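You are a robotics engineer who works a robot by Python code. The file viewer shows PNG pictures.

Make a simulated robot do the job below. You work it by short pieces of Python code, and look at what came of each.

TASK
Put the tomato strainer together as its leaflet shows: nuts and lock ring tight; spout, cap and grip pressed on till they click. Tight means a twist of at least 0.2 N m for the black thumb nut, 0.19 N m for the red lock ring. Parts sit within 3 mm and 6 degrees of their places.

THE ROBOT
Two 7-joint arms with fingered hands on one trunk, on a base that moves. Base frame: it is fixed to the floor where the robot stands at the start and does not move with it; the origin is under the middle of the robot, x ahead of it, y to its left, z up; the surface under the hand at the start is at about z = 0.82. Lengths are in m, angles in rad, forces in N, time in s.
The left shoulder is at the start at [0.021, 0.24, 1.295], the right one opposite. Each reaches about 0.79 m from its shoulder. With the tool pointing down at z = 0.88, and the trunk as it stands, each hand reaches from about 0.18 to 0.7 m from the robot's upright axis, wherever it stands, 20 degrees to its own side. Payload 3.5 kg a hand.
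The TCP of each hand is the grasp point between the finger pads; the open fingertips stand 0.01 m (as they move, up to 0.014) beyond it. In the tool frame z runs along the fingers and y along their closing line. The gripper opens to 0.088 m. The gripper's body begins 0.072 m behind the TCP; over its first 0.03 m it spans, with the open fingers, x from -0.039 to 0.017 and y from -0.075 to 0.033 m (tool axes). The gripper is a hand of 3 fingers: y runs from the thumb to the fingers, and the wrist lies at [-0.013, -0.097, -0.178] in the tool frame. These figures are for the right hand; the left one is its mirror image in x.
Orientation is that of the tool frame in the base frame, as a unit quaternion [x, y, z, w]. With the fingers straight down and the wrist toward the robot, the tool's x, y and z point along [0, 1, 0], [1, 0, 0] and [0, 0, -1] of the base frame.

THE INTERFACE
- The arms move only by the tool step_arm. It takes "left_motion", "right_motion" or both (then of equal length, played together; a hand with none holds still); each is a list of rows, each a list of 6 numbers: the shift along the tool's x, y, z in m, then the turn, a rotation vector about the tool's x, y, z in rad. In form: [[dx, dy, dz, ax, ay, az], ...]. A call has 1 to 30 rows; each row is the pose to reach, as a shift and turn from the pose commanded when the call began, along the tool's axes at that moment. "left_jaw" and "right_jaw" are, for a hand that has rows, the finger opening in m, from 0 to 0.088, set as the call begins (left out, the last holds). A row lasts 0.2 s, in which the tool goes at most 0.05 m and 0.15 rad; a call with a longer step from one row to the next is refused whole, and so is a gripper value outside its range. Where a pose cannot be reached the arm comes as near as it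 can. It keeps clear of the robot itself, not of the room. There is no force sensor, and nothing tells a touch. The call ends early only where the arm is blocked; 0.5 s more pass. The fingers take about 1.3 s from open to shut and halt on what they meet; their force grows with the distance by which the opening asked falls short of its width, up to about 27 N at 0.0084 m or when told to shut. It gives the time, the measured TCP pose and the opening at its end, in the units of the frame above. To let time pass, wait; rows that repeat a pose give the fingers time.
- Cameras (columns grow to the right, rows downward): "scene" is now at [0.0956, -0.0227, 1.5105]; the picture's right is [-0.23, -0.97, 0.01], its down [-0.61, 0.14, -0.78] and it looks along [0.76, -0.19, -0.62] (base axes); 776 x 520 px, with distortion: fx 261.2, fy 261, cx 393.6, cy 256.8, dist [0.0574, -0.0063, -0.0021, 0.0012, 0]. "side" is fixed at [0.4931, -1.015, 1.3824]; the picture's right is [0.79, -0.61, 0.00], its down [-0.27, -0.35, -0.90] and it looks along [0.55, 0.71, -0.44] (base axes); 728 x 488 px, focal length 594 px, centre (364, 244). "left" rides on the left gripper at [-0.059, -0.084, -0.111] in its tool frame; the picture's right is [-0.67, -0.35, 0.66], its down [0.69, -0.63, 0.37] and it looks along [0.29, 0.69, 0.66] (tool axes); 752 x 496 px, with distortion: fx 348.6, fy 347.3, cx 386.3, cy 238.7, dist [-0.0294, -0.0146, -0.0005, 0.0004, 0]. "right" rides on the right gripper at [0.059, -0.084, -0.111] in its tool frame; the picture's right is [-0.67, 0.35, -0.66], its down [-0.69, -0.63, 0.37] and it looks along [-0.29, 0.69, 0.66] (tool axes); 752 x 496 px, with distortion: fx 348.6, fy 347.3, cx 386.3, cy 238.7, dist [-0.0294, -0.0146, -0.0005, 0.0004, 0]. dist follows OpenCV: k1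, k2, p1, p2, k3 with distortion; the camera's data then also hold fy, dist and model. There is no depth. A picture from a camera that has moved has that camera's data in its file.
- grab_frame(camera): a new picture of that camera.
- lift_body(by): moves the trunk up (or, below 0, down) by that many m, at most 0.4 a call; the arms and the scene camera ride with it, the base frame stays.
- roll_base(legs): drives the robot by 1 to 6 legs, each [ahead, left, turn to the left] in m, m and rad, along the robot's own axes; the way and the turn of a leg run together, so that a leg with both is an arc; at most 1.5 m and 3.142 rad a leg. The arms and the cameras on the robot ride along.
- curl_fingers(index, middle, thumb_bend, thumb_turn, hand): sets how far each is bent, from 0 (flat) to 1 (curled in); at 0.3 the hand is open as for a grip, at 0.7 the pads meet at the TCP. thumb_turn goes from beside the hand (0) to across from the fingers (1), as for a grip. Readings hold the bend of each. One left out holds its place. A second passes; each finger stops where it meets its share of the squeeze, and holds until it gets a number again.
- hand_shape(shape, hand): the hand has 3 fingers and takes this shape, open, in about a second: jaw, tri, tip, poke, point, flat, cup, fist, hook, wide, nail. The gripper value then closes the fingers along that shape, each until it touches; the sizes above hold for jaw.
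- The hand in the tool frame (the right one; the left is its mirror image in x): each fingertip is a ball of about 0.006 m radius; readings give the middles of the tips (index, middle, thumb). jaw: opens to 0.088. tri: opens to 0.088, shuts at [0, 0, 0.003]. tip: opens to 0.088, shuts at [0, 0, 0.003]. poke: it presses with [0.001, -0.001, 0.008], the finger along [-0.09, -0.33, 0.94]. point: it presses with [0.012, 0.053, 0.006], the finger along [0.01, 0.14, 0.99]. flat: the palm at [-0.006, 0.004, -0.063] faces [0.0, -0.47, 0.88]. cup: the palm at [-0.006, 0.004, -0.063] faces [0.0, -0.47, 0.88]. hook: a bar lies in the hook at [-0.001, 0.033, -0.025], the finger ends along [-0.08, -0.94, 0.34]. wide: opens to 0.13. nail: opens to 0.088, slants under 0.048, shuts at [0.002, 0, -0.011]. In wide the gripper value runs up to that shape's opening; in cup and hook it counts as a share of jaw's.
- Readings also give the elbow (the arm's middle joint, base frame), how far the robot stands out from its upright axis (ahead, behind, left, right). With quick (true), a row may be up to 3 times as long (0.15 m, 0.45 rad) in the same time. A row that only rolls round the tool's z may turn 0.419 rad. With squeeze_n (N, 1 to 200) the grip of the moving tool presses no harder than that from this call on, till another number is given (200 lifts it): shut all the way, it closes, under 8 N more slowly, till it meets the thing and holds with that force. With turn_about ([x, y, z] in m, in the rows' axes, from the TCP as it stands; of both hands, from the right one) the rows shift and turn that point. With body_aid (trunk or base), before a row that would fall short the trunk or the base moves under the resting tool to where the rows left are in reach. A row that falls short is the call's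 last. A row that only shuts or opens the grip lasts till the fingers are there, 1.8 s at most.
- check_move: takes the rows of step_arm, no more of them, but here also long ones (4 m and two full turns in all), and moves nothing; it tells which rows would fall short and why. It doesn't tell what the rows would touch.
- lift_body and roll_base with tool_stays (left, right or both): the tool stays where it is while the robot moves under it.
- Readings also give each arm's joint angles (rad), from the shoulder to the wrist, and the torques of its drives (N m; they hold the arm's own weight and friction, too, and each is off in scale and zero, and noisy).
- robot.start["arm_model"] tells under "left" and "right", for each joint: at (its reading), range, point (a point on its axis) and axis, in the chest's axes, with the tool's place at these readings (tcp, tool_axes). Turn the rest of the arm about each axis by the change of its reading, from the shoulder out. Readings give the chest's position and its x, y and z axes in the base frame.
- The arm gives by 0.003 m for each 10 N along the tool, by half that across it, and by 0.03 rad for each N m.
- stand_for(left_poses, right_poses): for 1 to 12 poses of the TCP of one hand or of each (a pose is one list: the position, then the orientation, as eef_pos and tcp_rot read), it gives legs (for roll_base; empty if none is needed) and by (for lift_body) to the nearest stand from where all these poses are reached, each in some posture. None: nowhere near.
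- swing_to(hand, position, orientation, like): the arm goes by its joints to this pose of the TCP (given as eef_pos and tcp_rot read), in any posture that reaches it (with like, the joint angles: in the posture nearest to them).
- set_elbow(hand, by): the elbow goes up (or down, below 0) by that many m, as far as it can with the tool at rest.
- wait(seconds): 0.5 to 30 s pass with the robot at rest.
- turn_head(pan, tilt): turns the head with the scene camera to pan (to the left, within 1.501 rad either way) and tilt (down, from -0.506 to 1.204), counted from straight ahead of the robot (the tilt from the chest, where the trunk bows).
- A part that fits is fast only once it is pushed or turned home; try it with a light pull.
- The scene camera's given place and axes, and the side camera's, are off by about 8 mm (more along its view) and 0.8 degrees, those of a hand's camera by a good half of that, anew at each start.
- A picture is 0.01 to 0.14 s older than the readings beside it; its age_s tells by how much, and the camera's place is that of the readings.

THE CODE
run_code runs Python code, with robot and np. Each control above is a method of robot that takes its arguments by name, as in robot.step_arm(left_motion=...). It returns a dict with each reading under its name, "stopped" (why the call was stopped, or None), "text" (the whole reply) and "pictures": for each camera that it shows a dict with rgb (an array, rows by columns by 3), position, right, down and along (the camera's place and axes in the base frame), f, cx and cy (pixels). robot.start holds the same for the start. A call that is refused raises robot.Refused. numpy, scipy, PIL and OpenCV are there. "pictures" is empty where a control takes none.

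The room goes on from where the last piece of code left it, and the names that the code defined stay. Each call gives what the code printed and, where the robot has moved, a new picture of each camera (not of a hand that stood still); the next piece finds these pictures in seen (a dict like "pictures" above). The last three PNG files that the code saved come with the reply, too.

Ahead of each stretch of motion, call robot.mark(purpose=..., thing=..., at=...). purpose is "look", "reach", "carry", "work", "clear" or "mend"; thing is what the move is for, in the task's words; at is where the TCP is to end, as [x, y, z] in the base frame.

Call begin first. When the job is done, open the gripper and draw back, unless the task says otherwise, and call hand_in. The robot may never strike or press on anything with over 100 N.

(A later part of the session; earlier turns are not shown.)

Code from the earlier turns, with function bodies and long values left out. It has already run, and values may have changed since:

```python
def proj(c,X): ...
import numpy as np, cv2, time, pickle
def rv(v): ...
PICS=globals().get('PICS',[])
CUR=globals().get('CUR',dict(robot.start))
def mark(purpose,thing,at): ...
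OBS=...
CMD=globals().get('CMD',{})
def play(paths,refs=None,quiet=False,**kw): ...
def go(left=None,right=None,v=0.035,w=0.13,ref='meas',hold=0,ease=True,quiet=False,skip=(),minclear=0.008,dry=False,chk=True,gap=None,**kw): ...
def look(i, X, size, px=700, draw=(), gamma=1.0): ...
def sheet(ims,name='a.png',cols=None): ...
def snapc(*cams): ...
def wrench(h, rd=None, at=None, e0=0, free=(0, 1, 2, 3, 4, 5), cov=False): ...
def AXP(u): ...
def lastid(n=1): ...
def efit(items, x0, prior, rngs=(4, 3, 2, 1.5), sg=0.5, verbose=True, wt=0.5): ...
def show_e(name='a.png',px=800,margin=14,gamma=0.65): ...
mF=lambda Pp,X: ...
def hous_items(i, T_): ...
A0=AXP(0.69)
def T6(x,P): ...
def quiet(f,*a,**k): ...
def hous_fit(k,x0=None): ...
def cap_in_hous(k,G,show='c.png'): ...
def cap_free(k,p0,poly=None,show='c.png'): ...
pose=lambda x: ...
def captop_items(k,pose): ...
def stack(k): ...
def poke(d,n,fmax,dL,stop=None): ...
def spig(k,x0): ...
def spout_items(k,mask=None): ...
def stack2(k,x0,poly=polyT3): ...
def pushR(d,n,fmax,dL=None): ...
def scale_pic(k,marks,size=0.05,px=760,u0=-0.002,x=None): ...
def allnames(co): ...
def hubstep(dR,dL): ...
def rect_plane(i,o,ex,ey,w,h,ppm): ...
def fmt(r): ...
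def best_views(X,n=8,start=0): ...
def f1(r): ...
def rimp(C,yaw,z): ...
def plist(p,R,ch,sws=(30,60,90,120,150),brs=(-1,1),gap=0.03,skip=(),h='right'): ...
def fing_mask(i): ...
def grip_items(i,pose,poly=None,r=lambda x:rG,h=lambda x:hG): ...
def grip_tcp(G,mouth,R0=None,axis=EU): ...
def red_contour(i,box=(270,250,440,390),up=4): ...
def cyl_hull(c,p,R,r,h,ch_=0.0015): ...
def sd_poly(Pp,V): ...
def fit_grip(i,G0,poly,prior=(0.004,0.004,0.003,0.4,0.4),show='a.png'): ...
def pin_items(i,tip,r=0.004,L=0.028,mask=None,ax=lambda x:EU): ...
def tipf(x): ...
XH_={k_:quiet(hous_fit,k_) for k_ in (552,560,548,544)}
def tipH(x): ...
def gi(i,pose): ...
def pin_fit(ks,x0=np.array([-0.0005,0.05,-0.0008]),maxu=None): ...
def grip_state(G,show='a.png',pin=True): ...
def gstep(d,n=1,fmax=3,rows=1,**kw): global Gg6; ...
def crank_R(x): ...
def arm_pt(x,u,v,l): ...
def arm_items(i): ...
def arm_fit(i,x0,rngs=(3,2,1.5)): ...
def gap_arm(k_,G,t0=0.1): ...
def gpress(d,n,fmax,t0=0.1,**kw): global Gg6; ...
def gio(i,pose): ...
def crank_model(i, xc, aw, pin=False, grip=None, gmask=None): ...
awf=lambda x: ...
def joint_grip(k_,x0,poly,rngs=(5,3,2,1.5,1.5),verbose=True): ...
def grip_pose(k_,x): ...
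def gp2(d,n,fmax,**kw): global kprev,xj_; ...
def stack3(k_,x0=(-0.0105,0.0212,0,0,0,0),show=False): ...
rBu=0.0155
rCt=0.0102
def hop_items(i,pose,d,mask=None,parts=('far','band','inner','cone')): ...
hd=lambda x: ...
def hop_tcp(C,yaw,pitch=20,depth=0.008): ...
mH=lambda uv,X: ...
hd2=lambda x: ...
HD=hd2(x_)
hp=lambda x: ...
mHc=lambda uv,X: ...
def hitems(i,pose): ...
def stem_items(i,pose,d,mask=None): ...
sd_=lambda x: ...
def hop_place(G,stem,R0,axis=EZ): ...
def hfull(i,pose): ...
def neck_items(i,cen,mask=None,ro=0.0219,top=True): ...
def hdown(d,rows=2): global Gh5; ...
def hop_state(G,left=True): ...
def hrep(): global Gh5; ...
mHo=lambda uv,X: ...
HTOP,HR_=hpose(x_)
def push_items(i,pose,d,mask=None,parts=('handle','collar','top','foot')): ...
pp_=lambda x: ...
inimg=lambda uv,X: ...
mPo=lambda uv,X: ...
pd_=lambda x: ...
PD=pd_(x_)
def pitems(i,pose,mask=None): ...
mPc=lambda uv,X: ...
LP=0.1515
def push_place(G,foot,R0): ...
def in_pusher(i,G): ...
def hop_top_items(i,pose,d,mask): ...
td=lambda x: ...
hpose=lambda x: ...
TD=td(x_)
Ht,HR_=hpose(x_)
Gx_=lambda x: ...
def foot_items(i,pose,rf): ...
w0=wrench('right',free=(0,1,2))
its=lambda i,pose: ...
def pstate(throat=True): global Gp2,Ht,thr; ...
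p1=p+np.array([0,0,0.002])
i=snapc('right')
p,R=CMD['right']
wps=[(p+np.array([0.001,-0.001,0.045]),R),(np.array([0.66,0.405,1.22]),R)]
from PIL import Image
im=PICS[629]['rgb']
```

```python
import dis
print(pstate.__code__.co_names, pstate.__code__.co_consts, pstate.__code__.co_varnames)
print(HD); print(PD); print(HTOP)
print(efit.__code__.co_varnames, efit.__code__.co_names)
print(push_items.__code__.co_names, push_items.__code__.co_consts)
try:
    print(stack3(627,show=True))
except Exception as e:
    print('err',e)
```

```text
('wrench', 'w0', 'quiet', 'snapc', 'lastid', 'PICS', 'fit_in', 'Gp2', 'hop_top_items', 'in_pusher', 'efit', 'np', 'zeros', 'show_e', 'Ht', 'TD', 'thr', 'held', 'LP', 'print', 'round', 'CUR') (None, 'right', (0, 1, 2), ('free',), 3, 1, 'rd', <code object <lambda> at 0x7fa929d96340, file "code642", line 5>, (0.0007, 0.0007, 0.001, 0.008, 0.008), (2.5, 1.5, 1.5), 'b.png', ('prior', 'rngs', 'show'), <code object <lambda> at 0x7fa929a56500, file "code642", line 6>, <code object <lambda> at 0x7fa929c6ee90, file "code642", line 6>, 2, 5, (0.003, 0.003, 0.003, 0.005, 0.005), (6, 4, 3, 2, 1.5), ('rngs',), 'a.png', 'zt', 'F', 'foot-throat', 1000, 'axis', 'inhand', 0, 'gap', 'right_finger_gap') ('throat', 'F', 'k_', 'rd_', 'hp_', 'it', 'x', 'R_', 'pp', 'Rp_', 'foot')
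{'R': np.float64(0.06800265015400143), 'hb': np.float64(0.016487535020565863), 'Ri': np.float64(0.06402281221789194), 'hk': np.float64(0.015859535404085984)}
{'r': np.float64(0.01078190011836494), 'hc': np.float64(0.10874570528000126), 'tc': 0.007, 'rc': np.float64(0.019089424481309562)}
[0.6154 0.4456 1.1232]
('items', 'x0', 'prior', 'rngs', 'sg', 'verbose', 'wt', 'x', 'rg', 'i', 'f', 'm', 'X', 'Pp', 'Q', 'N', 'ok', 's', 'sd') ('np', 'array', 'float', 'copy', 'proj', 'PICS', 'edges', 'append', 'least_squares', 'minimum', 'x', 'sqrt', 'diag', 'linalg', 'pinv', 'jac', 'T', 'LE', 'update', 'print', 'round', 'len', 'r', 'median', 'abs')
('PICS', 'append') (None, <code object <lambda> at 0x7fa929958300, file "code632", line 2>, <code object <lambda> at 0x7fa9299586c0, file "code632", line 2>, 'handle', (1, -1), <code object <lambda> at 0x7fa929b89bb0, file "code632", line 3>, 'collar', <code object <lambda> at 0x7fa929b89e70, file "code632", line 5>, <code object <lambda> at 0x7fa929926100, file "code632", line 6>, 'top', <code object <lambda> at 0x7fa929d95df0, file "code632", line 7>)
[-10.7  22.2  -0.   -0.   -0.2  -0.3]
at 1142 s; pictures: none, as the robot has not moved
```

```python
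dis.dis(pstate)
print(LP, TD, Ht)
```

```text
_FUNCTION
              LOAD_GLOBAL             19 (in_pusher + NULL)
              LOAD_FAST                2 (k_)
              LOAD_GLOBAL             14 (Gp2)
              CALL                     2
              CALL                     4
              STORE_FAST               5 (it)

  7           LOAD_GLOBAL              5 (quiet + NULL)
              LOAD_GLOBAL             20 (efit)
              LOAD_FAST                0 (throat)
              TO_BOOL
              POP_JUMP_IF_FALSE        2 (to L1)
              LOAD_FAST                5 (it)
              JUMP_FORWARD             4 (to L2)
      L1:     LOAD_FAST                5 (it)
              LOAD_CONST               0 (None)
              LOAD_CONST              14 (2)
              BINARY_SLICE
      L2:     LOAD_GLOBAL             22 (np)
              LOAD_ATTR               25 (zeros + NULL|self)
              LOAD_CONST              15 (5)
              CALL                     1
              LOAD_CONST              16 ((0.003, 0.003, 0.003, 0.005, 0.005))
              LOAD_CONST              17 ((6, 4, 3, 2, 1.5))
              LOAD_CONST              18 (('rngs',))
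              CALL_KW                  5
              STORE_FAST               6 (x)
              LOAD_GLOBAL             27 (show_e + NULL)
              LOAD_CONST              19 ('a.png')
              CALL                     1
              POP_TOP

  8           LOAD_FAST                4 (hp_)
              PUSH_NULL
              LOAD_FAST                6 (x)
              CALL                     1
              UNPACK_SEQUENCE          2
              STORE_GLOBAL            14 (Ht)
              STORE_FAST               7 (R_)
              LOAD_GLOBAL             28 (Ht)
              LOAD_FAST                7 (R_)
              LOAD_CONST               0 (None)
              LOAD_CONST               0 (None)
              BUILD_SLICE              2
              LOAD_CONST              14 (2)
              BUILD_TUPLE              2
              BINARY_SUBSCR
              LOAD_GLOBAL             30 (TD)
              LOAD_CONST              20 ('zt')
              BINARY_SUBSCR
              BINARY_OP                5 (*)
              BINARY_OP               10 (-)
              STORE_GLOBAL            16 (thr)
              LOAD_GLOBAL             35 (held + NULL)
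              LOAD_CONST               1 ('right')
              LOAD_GLOBAL             14 (Gp2)
              LOAD_FAST                3 (rd_)
              CALL                     3
              UNPACK_SEQUENCE          2
              STORE_FAST_STORE_FAST  137 (pp, Rp_)
              LOAD_FAST_LOAD_FAST    137 (pp, Rp_)
              LOAD_CONST               0 (None)
              LOAD_CONST               0 (None)
              BUILD_SLICE              2
              LOAD_CONST              14 (2)
              BUILD_TUPLE              2
              BINARY_SUBSCR
              LOAD_GLOBAL             36 (LP)
              BINARY_OP                5 (*)
              BINARY_OP               10 (-)
              STORE_FAST              10 (foot)

  9           LOAD_GLOBAL             39 (print + NULL)
              LOAD_FAST                2 (k_)
              LOAD_CONST              21 ('F')
              LOAD_GLOBAL             22 (np)
              LOAD_ATTR               41 (round + NULL|self)
              LOAD_FAST                1 (F)
              LOAD_CONST               5 (1)
              CALL                     2
              LOAD_CONST              22 ('foot-throat')
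              LOAD_GLOBAL             22 (np)
              LOAD_ATTR               41 (round + NULL|self)
              LOAD_FAST               10 (foot)
              LOAD_GLOBAL             32 (thr)
              BINARY_OP               10 (-)
              LOAD_CONST              23 (1000)
              BINARY_OP                5 (*)
              LOAD_CONST               5 (1)
              CALL                     2
              LOAD_CONST              24 ('axis')
              LOAD_GLOBAL             22 (np)
              LOAD_ATTR               41 (round + NULL|self)
              LOAD_FAST                9 (Rp_)
              LOAD_CONST               0 (None)
              LOAD_CONST               0 (None)
              BUILD_SLICE              2
              LOAD_CONST              14 (2)
              BUILD_TUPLE              2
              BINARY_SUBSCR
              LOAD_CONST               4 (3)
              CALL                     2
              LOAD_CONST              25 ('inhand')
              LOAD_GLOBAL             22 (np)
              LOAD_ATTR               41 (round + NULL|self)
              LOAD_GLOBAL             14 (Gp2)
              LOAD_CONST              26 (0)
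              BINARY_SUBSCR
              LOAD_CONST              23 (1000)
              BINARY_OP                5 (*)
              LOAD_CONST               5 (1)
              CALL                     2
              LOAD_CONST              27 ('gap')
              LOAD_GLOBAL             42 (CUR)
              LOAD_CONST              28 ('right_finger_gap')
              BINARY_SUBSCR
              CALL                    11
              POP_TOP

 10           LOAD_FAST_LOAD_FAST     42 (k_, foot)
              LOAD_GLOBAL             32 (thr)
              BINARY_OP               10 (-)
              LOAD_FAST                9 (Rp_)
              LOAD_CONST               0 (None)
              LOAD_CONST               0 (None)
              BUILD_SLICE              2
              LOAD_CONST              14 (2)
              BUILD_TUPLE              2
              BINARY_SUBSCR
              BUILD_TUPLE              3
              RETURN_VALUE

Disassembly of <code object <lambda> at 0x7fa929d96340, file "code642", line 5>:
  5           RESUME                   0
              LOAD_GLOBAL              1 (pitems + NULL)
              LOAD_FAST_LOAD_FAST      1 (i, pose)
              LOAD_GLOBAL              2 (mPc)
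              CALL                     3
              LOAD_GLOBAL              5 (push_items + NULL)
              LOAD_FAST_LOAD_FAST      1 (i, pose)
              LOAD_CONST               1 (<code object <lambda> at 0x7fa929c6fd70, file "code642", line 5>)
              MAKE_FUNCTION
              LOAD_CONST               2 (('top',))
              LOAD_CONST               3 (('parts',))
              CALL_KW                  4
              BINARY_OP                0 (+)
              RETURN_VALUE

Disassembly of <code object <lambda> at 0x7fa929c6fd70, file "code642", line 5>:
  5           RESUME                   0
              LOAD_GLOBAL              0 (PD)
              RETURN_VALUE

Disassembly of <code object <lambda> at 0x7fa929a56500, file "code642", line 6>:
  6           RESUME                   0
              LOAD_GLOBAL              0 (Ht)
              LOAD_FAST                0 (x)
              LOAD_CONST               0 (None)
              LOAD_CONST               1 (3)
              BINARY_SLICE
              BINARY_OP                0 (+)
              LOAD_GLOBAL              3 (rv + NULL)
              LOAD_GLOBAL              4 (np)
              LOAD_ATTR                6 (r_)
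              LOAD_FAST                0 (x)
              LOAD_CONST               1 (3)
              LOAD_CONST               2 (5)
              BINARY_SLICE
              LOAD_CONST               3 (0)
              BUILD_TUPLE              2
              BINARY_SUBSCR
              CALL                     1
              BUILD_TUPLE              2
              RETURN_VALUE

Disassembly of <code object <lambda> at 0x7fa929c6ee90, file "code642", line 6>:
  6           RESUME                   0
              LOAD_GLOBAL              0 (TD)
              RETURN_VALUE
0.1515 {'rt': np.float64(0.013468210667121847), 'rl': np.float64(0.020683500792099307), 'zt': np.float64(0.07103669329856192)} [0.6165 0.4449 1.1249]
at 1142 s; pictures: none, as the robot has not moved
```

```python
H0_=np.array([0.616,0.445,1.124]); P0_=np.array([0.616,0.445,1.171])
# x: hopper(5), pusher rel (5), offsets for left (3) and scene (3)
def offs_(i,x):
    return {627:np.zeros(3),628:x[10:13],629:x[13:16]}[i]
its=[]
for i in (627,628,629):
    hp=(lambda i:(lambda x:(H0_+x[:3]+offs_(i,x),rv(np.r_[x[3:5],0]))))(i)
    pp_=(lambda i:(lambda x:(P0_+x[:3]+x[5:8]+offs_(i,x),rv(np.r_[x[8:10],0]))))(i)
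    its+=hop_items(i,hp,lambda x:HD,parts=('far','band','inner','cone') if i!=627 else ('far','band','inner'))
    its+=push_items(i,pp_,lambda x:PD,parts=('handle','top','collar') if i==627 else ('handle','top'))
prior=(0.005,)*3+(0.04,)*2+(0.004,)*3+(0.05,)*2+(0.006,)*6
xf=efit(its,np.zeros(16),prior,rngs=(6,4,3,2,1.5))
print(np.round(xf*1000,1))
show_e('a.png')
```

```text
efit [ 0.0001  0.0003 -0.0006  0.003  -0.0013 -0.0001 -0.0001 -0.0011  0.0277  0.0101  0.004   0.0054 -0.0035  0.0001  0.0045 -0.0024] sd [0.19 0.26 0.52 4.11 4.41 0.37 0.66 0.64 5.07 4.23 1.63 2.58 1.08 1.05 2.8  1.88] n 438 med 0.27
[ 0.1  0.3 -0.6  3.  -1.3 -0.1 -0.1 -1.1 27.7 10.1  4.   5.4 -3.5  0.1  4.5 -2.4]
at 1142 s; pictures: none, as the robot has not moved
```

```python
import os,time
print(os.getcwd(), [(f,round(time.time()-os.path.getmtime(f))) for f in os.listdir('.') if f.endswith('.png')][:20])
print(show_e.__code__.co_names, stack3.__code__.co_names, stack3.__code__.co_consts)
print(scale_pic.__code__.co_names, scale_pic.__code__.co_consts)
```

```text
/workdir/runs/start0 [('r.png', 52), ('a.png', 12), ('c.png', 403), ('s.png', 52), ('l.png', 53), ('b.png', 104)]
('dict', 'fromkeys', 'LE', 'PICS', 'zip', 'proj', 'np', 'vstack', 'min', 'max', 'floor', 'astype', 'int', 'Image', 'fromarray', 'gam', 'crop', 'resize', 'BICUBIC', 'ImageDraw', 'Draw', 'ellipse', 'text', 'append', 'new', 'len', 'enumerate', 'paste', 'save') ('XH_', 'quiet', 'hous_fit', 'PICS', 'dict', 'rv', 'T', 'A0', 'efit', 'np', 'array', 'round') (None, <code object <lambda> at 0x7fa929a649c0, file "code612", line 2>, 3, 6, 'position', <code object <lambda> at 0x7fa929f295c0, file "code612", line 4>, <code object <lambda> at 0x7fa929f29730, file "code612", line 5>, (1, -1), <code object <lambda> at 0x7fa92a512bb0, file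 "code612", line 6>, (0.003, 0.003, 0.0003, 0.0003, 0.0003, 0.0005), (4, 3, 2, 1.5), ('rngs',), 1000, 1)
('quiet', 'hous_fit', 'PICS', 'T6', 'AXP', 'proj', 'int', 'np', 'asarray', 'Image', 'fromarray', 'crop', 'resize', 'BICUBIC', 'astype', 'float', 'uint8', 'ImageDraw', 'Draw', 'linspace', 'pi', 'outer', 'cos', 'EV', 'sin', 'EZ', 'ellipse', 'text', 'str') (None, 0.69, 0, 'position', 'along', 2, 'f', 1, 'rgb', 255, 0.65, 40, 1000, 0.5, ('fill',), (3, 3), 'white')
at 1142 s; pictures: none, as the robot has not moved
```

View /workdir/runs/start0/a.png

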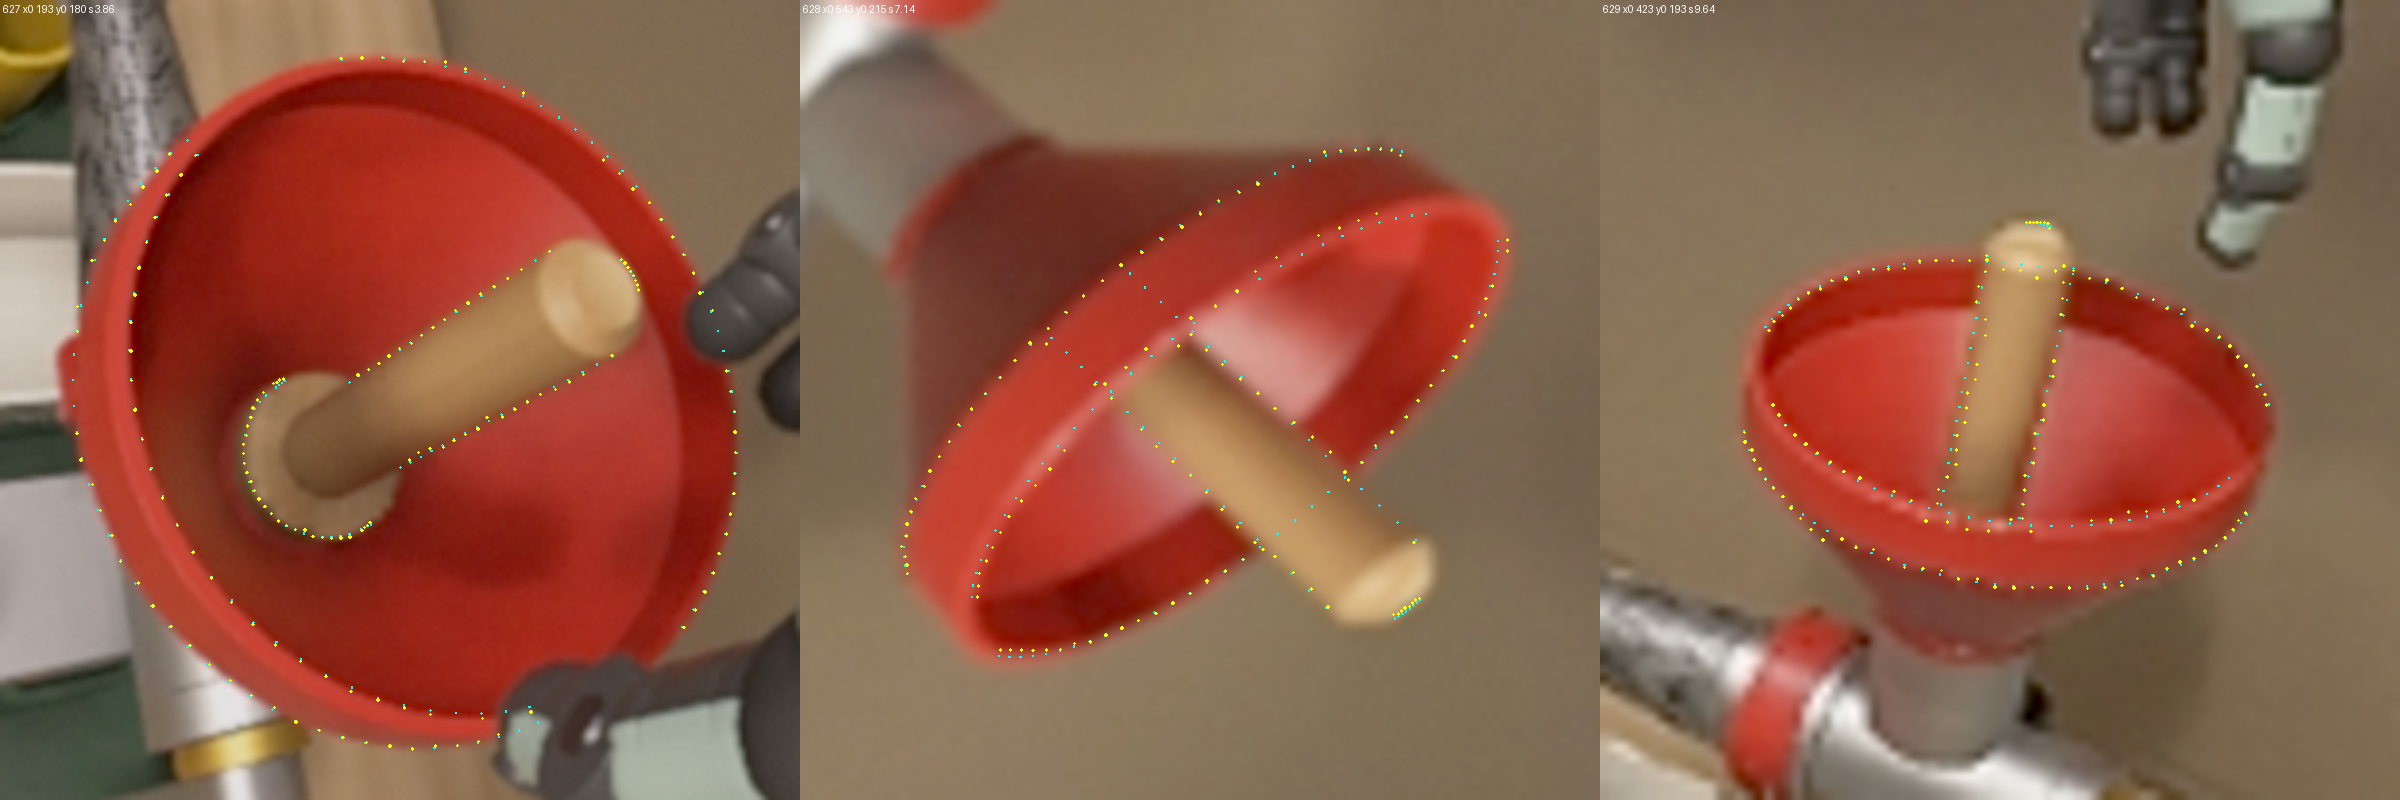

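```python
print(stack3(627))
show_e('c.png')
ims=[look(627,AXP(0.70),0.09,700,gamma=0.7),look(629,AXP(0.70),0.12,700,gamma=0.7)]
sheet(ims,'d.png',2)
```

```text
[-10.7  22.2  -0.   -0.   -0.2  -0.3]
at 1142 s; pictures: c.png, d.png
```

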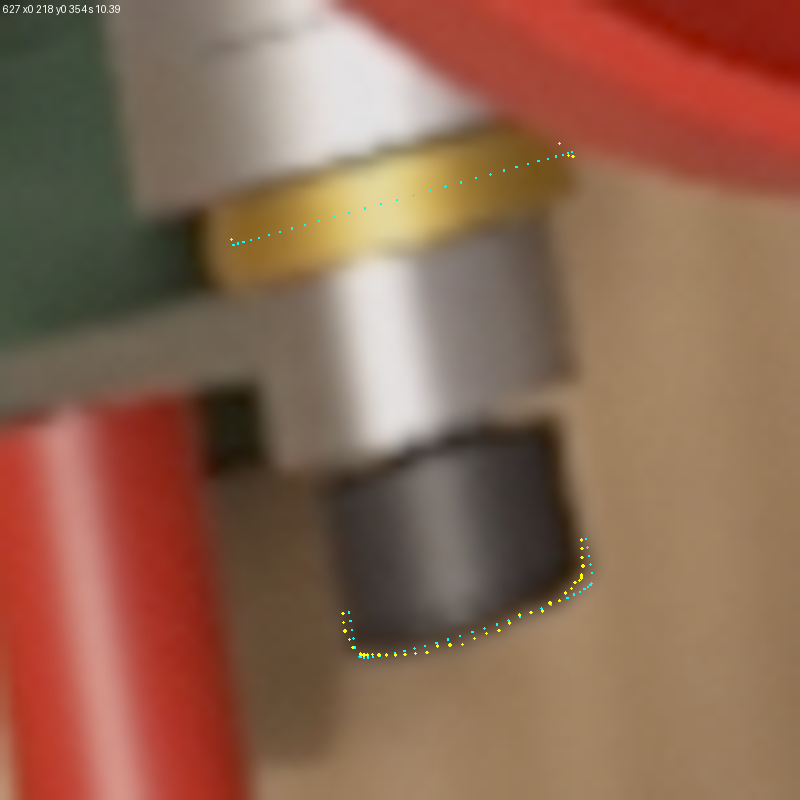

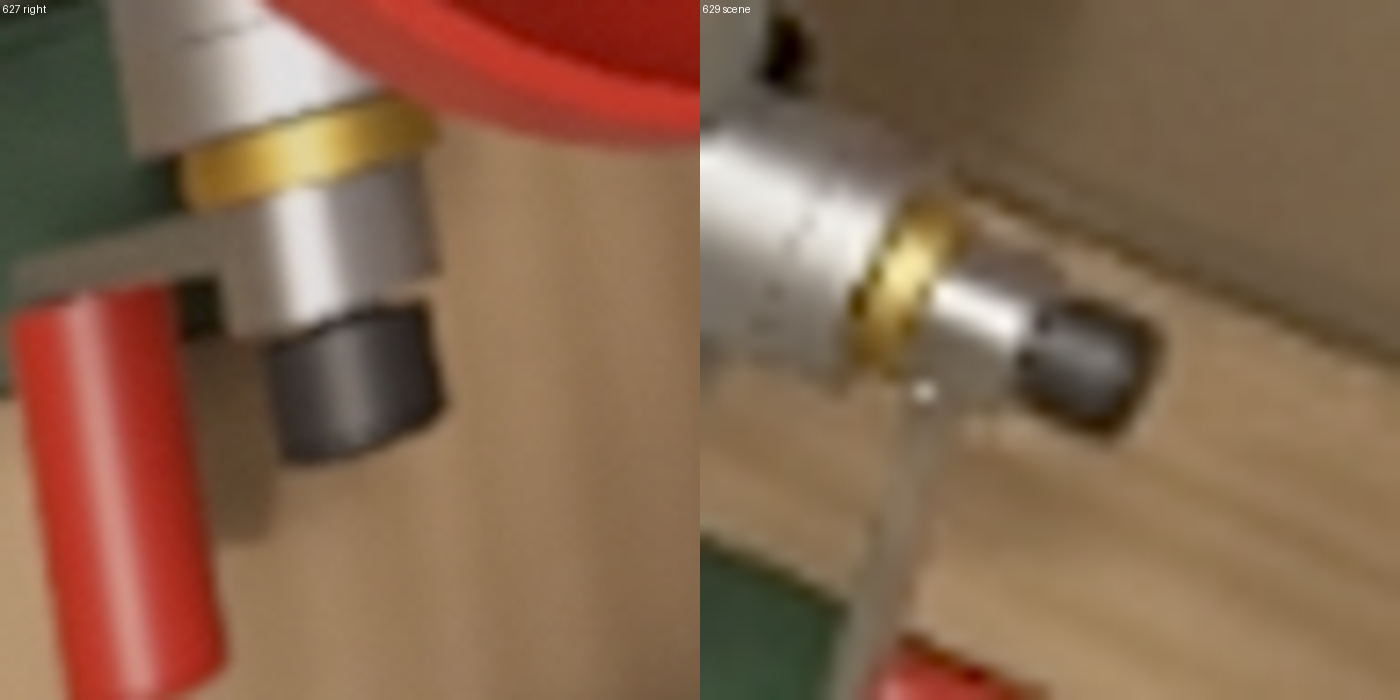

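```python
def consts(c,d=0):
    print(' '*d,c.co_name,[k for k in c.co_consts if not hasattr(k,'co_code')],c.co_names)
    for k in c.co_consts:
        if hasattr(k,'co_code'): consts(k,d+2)
consts(stack3.__code__); consts(hous_fit.__code__); print(A0, XH_)
for o in ['hTube','hub','cap','shaft','grip','pin']:
    print(o, OBS[o] if isinstance(OBS,dict) else [q for q in OBS if q[0]==o])
dis.dis(scale_pic)
```

```text
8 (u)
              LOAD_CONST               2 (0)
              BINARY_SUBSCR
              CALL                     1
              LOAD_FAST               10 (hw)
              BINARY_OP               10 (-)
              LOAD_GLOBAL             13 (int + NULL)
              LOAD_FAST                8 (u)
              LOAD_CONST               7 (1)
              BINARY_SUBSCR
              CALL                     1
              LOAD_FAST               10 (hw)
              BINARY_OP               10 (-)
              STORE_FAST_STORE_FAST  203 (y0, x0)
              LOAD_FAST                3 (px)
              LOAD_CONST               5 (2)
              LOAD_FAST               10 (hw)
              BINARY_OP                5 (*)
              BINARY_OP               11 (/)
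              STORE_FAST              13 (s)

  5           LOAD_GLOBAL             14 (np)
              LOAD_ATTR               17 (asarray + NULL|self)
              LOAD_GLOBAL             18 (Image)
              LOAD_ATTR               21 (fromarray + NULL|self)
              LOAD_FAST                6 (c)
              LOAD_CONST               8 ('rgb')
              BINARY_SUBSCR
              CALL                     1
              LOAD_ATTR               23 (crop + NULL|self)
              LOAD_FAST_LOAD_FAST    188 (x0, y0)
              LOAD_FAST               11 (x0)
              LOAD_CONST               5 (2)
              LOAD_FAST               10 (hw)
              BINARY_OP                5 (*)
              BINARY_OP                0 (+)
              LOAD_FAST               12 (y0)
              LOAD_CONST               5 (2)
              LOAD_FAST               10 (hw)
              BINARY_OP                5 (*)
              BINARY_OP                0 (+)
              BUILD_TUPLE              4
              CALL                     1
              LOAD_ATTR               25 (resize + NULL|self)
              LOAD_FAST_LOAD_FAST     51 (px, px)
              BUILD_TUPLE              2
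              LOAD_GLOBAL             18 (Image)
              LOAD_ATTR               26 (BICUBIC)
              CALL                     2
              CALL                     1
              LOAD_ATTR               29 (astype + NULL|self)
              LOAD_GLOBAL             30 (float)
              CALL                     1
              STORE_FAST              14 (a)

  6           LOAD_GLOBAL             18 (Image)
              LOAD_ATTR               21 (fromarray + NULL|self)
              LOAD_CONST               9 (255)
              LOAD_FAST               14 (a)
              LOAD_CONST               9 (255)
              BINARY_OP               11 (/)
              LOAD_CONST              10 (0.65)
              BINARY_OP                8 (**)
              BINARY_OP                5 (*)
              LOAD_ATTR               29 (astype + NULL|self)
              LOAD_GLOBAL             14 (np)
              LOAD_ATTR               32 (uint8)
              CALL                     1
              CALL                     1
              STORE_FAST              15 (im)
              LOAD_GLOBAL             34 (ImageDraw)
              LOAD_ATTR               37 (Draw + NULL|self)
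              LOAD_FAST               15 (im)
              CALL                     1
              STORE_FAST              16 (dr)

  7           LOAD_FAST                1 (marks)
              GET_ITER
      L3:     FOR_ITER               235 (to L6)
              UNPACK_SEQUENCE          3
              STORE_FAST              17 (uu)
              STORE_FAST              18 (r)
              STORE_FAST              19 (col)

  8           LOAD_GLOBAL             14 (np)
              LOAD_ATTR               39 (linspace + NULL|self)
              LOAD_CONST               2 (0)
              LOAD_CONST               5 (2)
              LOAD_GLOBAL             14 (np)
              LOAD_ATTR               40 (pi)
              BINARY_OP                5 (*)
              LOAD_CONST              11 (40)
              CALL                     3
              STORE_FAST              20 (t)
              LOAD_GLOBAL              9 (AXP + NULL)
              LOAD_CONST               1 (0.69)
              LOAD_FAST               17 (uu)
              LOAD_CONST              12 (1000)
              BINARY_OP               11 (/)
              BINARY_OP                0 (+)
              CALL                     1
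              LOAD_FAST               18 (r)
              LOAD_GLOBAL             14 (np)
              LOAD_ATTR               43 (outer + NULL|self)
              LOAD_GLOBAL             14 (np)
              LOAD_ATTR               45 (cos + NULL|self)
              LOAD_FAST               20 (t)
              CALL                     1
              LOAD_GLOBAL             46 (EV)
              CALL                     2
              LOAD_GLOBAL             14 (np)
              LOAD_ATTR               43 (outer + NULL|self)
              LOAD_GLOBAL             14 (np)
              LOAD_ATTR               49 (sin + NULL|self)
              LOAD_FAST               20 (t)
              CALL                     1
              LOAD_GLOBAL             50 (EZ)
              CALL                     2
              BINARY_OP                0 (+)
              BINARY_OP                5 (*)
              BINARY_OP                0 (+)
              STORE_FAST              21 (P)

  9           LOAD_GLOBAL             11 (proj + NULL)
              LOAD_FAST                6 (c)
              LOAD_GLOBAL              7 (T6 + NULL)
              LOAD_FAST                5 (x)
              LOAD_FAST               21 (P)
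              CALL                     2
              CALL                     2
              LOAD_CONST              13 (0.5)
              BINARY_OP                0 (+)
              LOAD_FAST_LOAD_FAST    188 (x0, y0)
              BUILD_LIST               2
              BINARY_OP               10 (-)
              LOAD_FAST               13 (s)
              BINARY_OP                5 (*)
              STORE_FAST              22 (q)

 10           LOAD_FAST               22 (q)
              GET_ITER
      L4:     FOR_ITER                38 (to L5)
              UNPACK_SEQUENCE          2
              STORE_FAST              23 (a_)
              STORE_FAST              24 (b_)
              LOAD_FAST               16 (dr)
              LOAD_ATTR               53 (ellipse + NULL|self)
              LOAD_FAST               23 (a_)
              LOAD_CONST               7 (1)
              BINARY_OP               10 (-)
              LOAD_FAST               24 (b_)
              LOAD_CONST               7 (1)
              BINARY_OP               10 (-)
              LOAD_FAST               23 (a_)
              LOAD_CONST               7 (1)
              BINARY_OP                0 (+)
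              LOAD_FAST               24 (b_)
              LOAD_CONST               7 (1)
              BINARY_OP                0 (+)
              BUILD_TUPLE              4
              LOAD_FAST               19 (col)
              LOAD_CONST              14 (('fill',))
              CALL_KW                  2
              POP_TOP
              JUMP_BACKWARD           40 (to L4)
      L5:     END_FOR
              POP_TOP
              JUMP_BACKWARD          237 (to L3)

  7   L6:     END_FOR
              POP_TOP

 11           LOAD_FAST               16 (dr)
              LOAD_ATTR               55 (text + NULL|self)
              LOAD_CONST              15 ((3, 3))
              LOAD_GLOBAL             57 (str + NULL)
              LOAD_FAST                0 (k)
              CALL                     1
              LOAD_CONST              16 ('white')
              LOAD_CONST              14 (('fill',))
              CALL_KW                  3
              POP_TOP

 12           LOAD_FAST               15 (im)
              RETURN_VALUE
at 1142 s; pictures: none, as the robot has not moved
```

```python
consts(stack3.__code__); consts(hous_fit.__code__); print(A0, XH_)
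for o in ['hTube','hub','cap','shaft','grip','pin']:
    print(o, OBS[o] if isinstance(OBS,dict) else [q for q in OBS if q[0]==o])
```

```text
stack3 [None, 3, 6, 'position', (1, -1), (0.003, 0.003, 0.0003, 0.0003, 0.0003, 0.0005), (4, 3, 2, 1.5), ('rngs',), 1000, 1] ('XH_', 'quiet', 'hous_fit', 'PICS', 'dict', 'rv', 'T', 'A0', 'efit', 'np', 'array', 'round')
   <lambda> [None] ('T6', 'np', 'atleast_2d')
   <lambda> [None, 0.69, 0, 0.0058, 2, 3, 30, 150] ('nearhalf', 'AXP', 'np', 'array', 'EU', 'rBu')
   <lambda> [None, 0.69, 1, 0.0012, 0, 4, 5, 30, 170] ('farhalf', 'AXP', 'np', 'array', 'EU', 'rCt')
   <lambda> [None, 0.69, 1, 0.005, 0, 4, 5, 0.002, 0.0002] ('cylsil', 'AXP', 'np', 'array', 'rCt')
 hous_fit [None, 1, (0.002, 0.0005, 0.0005, 0, 0, 0), 0.003, 3, 0.004, (5, 3, 2, 1.5), False, ('rngs', 'verbose')] ('hous_items', 'T6', 'efit', 'np', 'array')
[0.69   0.445  0.9905] {552: array([ 0.0018,  0.0008,  0.0001,  0.0022, -0.0007,  0.003 ]), 560: array([ 0.0026, -0.0002, -0.0001,  0.0022, -0.0006,  0.0032]), 548: array([ 0.0002,  0.0005, -0.0007,  0.0018, -0.0012,  0.0032]), 544: array([ 0.0009,  0.0005,  0.0005,  0.0006, -0.0002,  0.0015]), 561: array([ 0.0012,  0.0022,  0.0002,  0.0005, -0.0003,  0.0007]), 562: array([ 0.0013,  0.0011,  0.0005,  0.0012, -0.0003,  0.002 ]), 563: array([ 0.0007,  0.001 , -0.0006,  0.0015, -0.0002,  0.0027]), 564: array([ 0.0006,  0.0002, -0.0011,  0.002 , -0.0008,  0.0033]), 565: array([-0.0007,  0.0003, -0.0002,  0.0022, -0.0008,  0.0036]), 566: array([-0.0002,  0.0014, -0.0005,  0.0017, -0.0008,  0.0028]), 567: array([-0.0007,  0.0013,  0.0004,  0.0036, -0.0016,  0.0057]), 568: array([ 0.0004,  0.0017, -0.0008,  0.0016, -0.0004,  0.0026]), 569: array([ 0.0007,  0.0015, -0.0011,  0.0021, -0.001 ,  0.0036]), 570: array([ 0.0006,  0.0004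, -0.0009,  0.0004, -0.0002,  0.0011]), 571: array([ 0.0023,  0.0021,  0.0008,  0.0021, -0.001 ,  0.0032]), 572: array([ 0.0003,  0.0011, -0.0004,  0.0025, -0.001 ,  0.0041]), 573: array([ 0.0002,  0.0004, -0.0012,  0.0019, -0.0011,  0.0032]), 574: array([-0.0005,  0.0006, -0.0005,  0.0025, -0.0011,  0.004 ]), 575: array([-0.0002,  0.0005, -0.0001,  0.0027, -0.0014,  0.0042]), 576: array([-0.0006,  0.001 ,  0.0007,  0.0026, -0.0016,  0.004 ]), 577: array([-0.0012,  0.0012,  0.0014,  0.003 , -0.002 ,  0.0046]), 578: array([-0.0001,  0.0013,  0.0006,  0.0016, -0.0006,  0.0028]), 579: array([ 0.0008,  0.0007,  0.0009,  0.0021, -0.0007,  0.0034]), 580: array([ 0.0019,  0.0009, -0.0002,  0.0018, -0.0009,  0.0031]), 581: array([ 0.0007,  0.0012,  0.    ,  0.002 , -0.0011,  0.0035]), 582: array([ 0.0005,  0.0008, -0.0009,  0.0026, -0.0011,  0.004 ]), 583: array([ 0.    ,  0.0012, -0.0008,  0.0025, -0.001 ,  0.0042]), 584: array([-0.0001,  0.0019,  0.0009,  0.0029, -0.001 ,  0.0043]), 585: array([ 0.0009,  0.0007, -0.0007,  0.003 , -0.0015,  0.0048]), 586: array([ 0.002 ,  0.0028, -0.0002,  0.0031, -0.0013,  0.0049]), 587: array([ 0.0007,  0.0003, -0.0012,  0.0035, -0.0017,  0.0054]), 588: array([ 0.0013,  0.0016,  0.0005,  0.0031, -0.001 ,  0.0048]), 589: array([ 0.0014,  0.0014, -0.001 ,  0.0032, -0.001 ,  0.005 ]), 590: array([ 0.0024,  0.0002, -0.0001,  0.0032, -0.001 ,  0.0052]), 591: array([ 0.0014,  0.001 , -0.0017,  0.0029, -0.0009,  0.0044]), 592: array([ 0.0005,  0.001 , -0.0009,  0.003 , -0.001 ,  0.0044]), 593: array([ 0.0004,  0.0021,  0.0005,  0.0023, -0.0008,  0.0038]), 594: array([ 0.0011,  0.0024, -0.0009,  0.0024, -0.0008,  0.004 ]), 595: array([ 0.0024, -0.0014, -0.0009,  0.0029, -0.0007,  0.0043])}
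hTube ('c', array([0.556 , 0.4447, 0.99  ]), array([0.6684, 0.4447, 0.99  ]), 0.023)
hub ('c', array([0.679 , 0.445 , 0.9905]), array([0.694 , 0.445 , 0.9905]), 0.0135)
cap ('c', array([0.694 , 0.445 , 0.9905]), array([0.712 , 0.445 , 0.9905]), 0.0105)
shaft ('c', array([0.668 , 0.445 , 0.9905]), array([0.706 , 0.445 , 0.9905]), 0.004)
grip ('c', array([0.685, 0.449, 0.895]), array([0.745, 0.449, 0.895]), 0.0115)
pin ('c', array([0.6876, 0.4496, 0.8957]), array([0.7186, 0.4496, 0.8957]), 0.004)
at 1142 s; pictures: none, as the robot has not moved
```

```python
print(rBu,rCt, XH_.get(627), quiet(hous_fit,627))
marks=[(-16.4,rBu,'cyan'),(-10.5,rBu,'yellow'),(3.5,0.013,'lime'),(21,rCt,'red')]
ims=[scale_pic(595,marks,size=0.07,px=700),scale_pic(627,marks,size=0.07,px=700)]
sheet(ims,'d.png',2)
```

```text
0.0155 0.0102 None [-0.0003  0.0006  0.0004 -0.     -0.0012  0.0002]
at 1142 s; pictures: d.png
```

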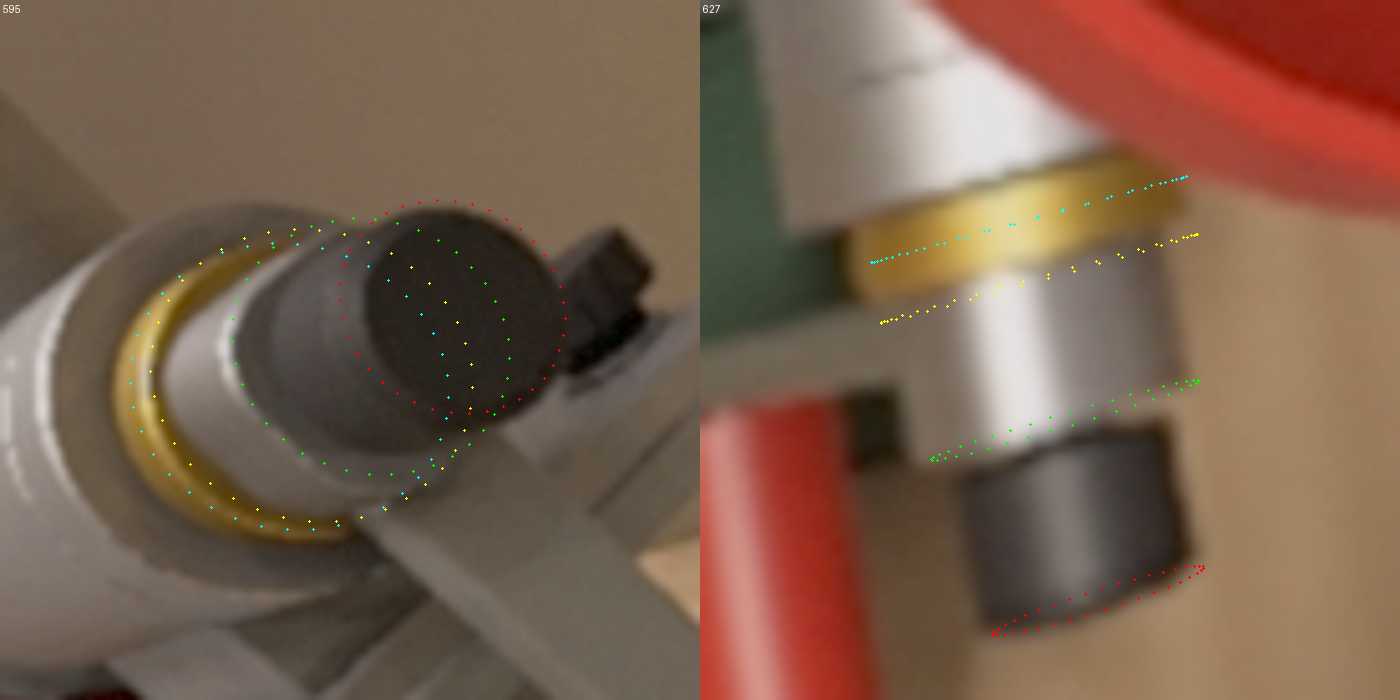

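```python
print(stack3(595))
print(OBS['leaflet'])
X=np.array([0.56,0.13,0.88])
c_=[]
for k,c in (PICS.items() if isinstance(PICS,dict) else enumerate(PICS)):
    try:
        d=X-c['position']; z=d@c['along']
        if z<0.05: continue
        u=proj(c,X[None])[0]
        h,w=c['rgb'].shape[:2]
        n=np.array([0,-0.86,0.5]); cosv=-(d/np.linalg.norm(d))@n
        if 60<u[0]<w-60 and 60<u[1]<h-60 and cosv>0.3:
            c_.append((c['f']/z*np.sqrt(cosv),k,c['cam']))
    except Exception as e: pass
c_.sort(reverse=True); print(c_[:12])
```

```text
[-6.7 21.2  0.  -0.4 -0.1 -0.5]
('b', array([0.457 , 0.1755, 0.9535]), array([0.212, 0.152, 0.004]), array([[ 1.   ,  0.   ,  0.   ],
       [ 0.   ,  0.5  , -0.866],
       [ 0.   ,  0.866,  0.5  ]]))
[(np.float64(1301.4141765326551), 13, 'right'), (np.float64(1205.5714377436525), 15, 'right'), (np.float64(1000.1262441738272), 10, 'right'), (np.float64(965.454799581449), 16, 'right'), (np.float64(657.4945324743392), 3, 'right'), (np.float64(560.8988167118813), 628, 'left'), (np.float64(560.7973154966958), 606, 'left'), (np.float64(560.7906721378131), 614, 'left'), (np.float64(560.7890490835301), 612, 'left'), (np.float64(560.7873468329814), 608, 'left'), (np.float64(560.780685206052), 610, 'left'), (np.float64(560.7193778472349), 604, 'left')]
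at 1142 s; pictures: none, as the robot has not moved
```

```python
import cv2
def rect_leaf(k,u0,u1,s0,s1,sc=3200):
    c=PICS[k]; _,cen,half,Rl=OBS['leaflet']
    ex=np.array([1,0,0.]); ey=np.array([0,0.5,0.866]); nn=np.array([0,-0.866,0.5])
    us=np.arange(u0,u1,1/sc); ss=np.arange(s1,s0,-1/sc)
    UU,SS=np.meshgrid(us,ss)
    P=cen+UU[...,None]*ex+SS[...,None]*ey+nn*0.003
    q=proj(c,P.reshape(-1,3)).reshape(P.shape[0],P.shape[1],2).astype(np.float32)
    return cv2.remap(c['rgb'],q[...,0],q[...,1],cv2.INTER_CUBIC)
Image.fromarray(rect_leaf(13,-0.02,0.22,-0.16,-0.03,5500)).save('d.png')
Image.fromarray(rect_leaf(15,-0.22,0.22,-0.16,0.16,3200)).save('e.png')
```

```text
at 1142 s; pictures: d.png, e.png
```

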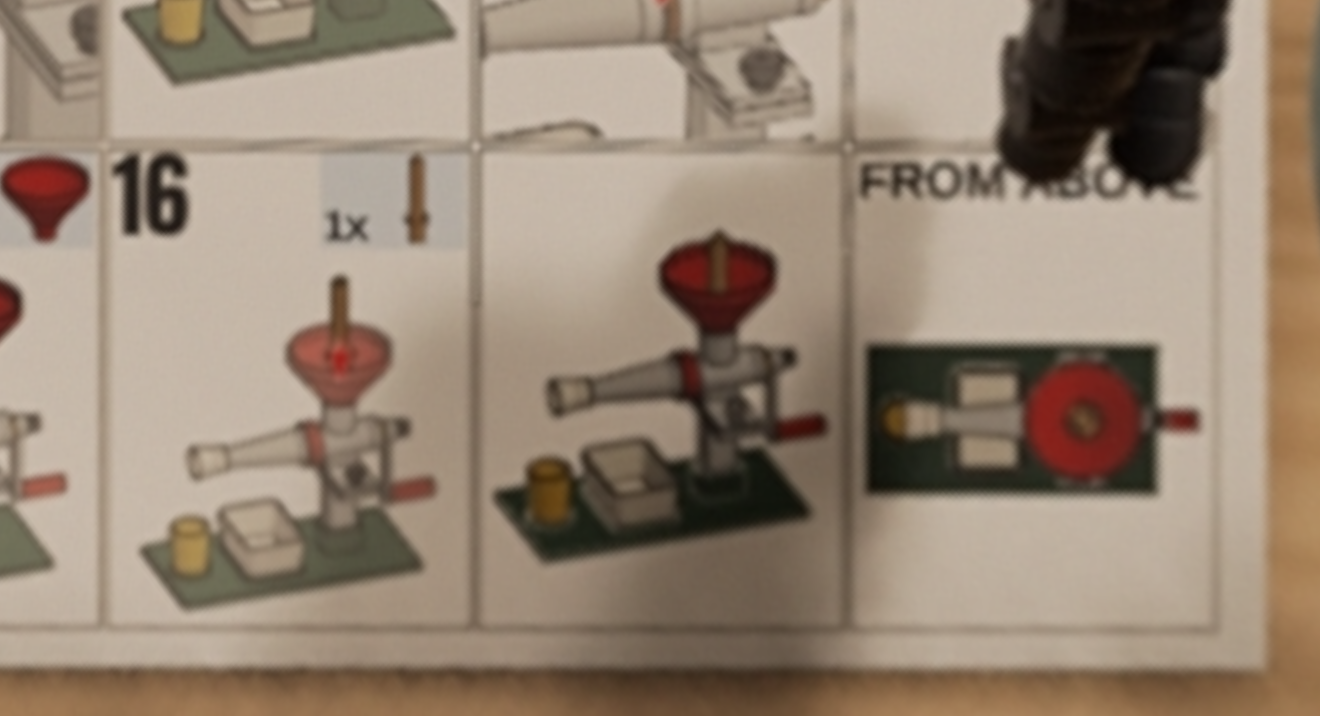

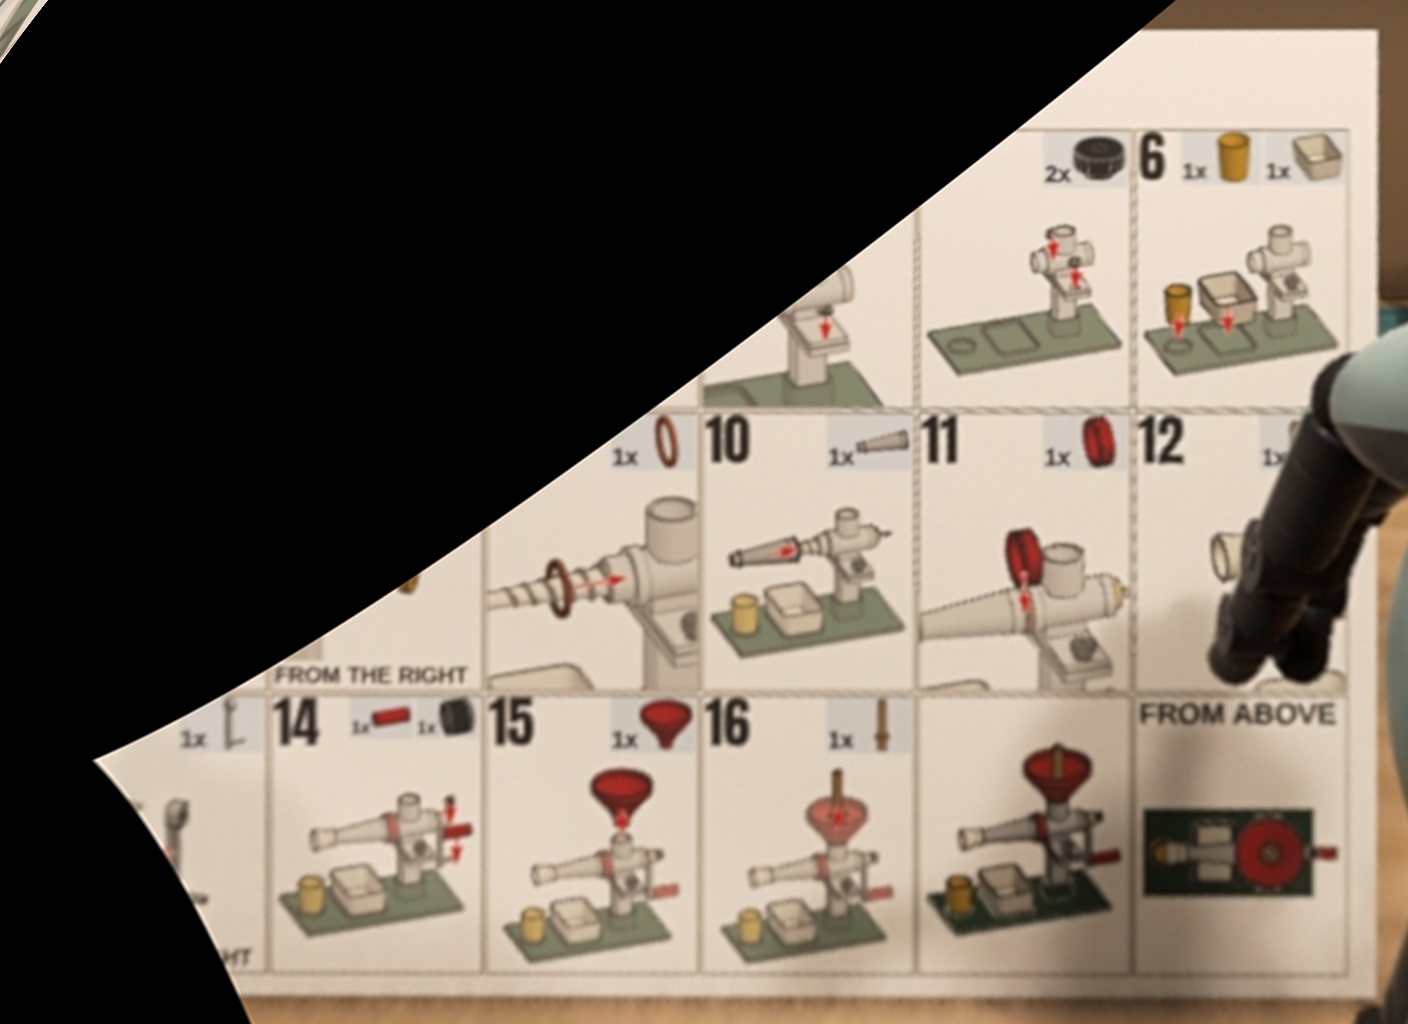

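```python
p,R=CMD['right']
go(right=[(np.array([0.80,0.31,1.23]),R)],v=0.035,w=0.13,ref='cmd',gap=0.088,right_jaw=0.088)
_=snapc('right','left','scene')
k=lastid(3); print(k)
ims=[look(k[0],np.array([0.57,0.445,0.99]),0.45,900,gamma=0.8),look(k[2],np.array([0.57,0.445,0.99]),0.45,900,gamma=0.8)]
sheet(ims,'d.png',2)
```

```text
right n 6 err 0.0000 margin j4 0.56 | q [ 1.14  1.01 -0.47  1.95  1.87 -2.1   1.49] elb [1.117 0.246 1.25 ] | hopperA/finger 88 hopperM/finger 105 shelf/wrist 123 hopperB/finger 133
right t 1143.4 [0.7979 0.3117 1.2309] dp [-2.1  1.7  0.9] dr [ 2. -3.  0.] gap 0.0834 elb [1.121 0.243 1.256] q [ 1.15  1.01 -0.49  1.95  1.86 -2.09  1.49] chz 1.270
pics [('right', 630), ('left', 631), ('scene', 632)]
[630, 631, 632]
at 1143 s; pictures: scene, right, side, d.png
```

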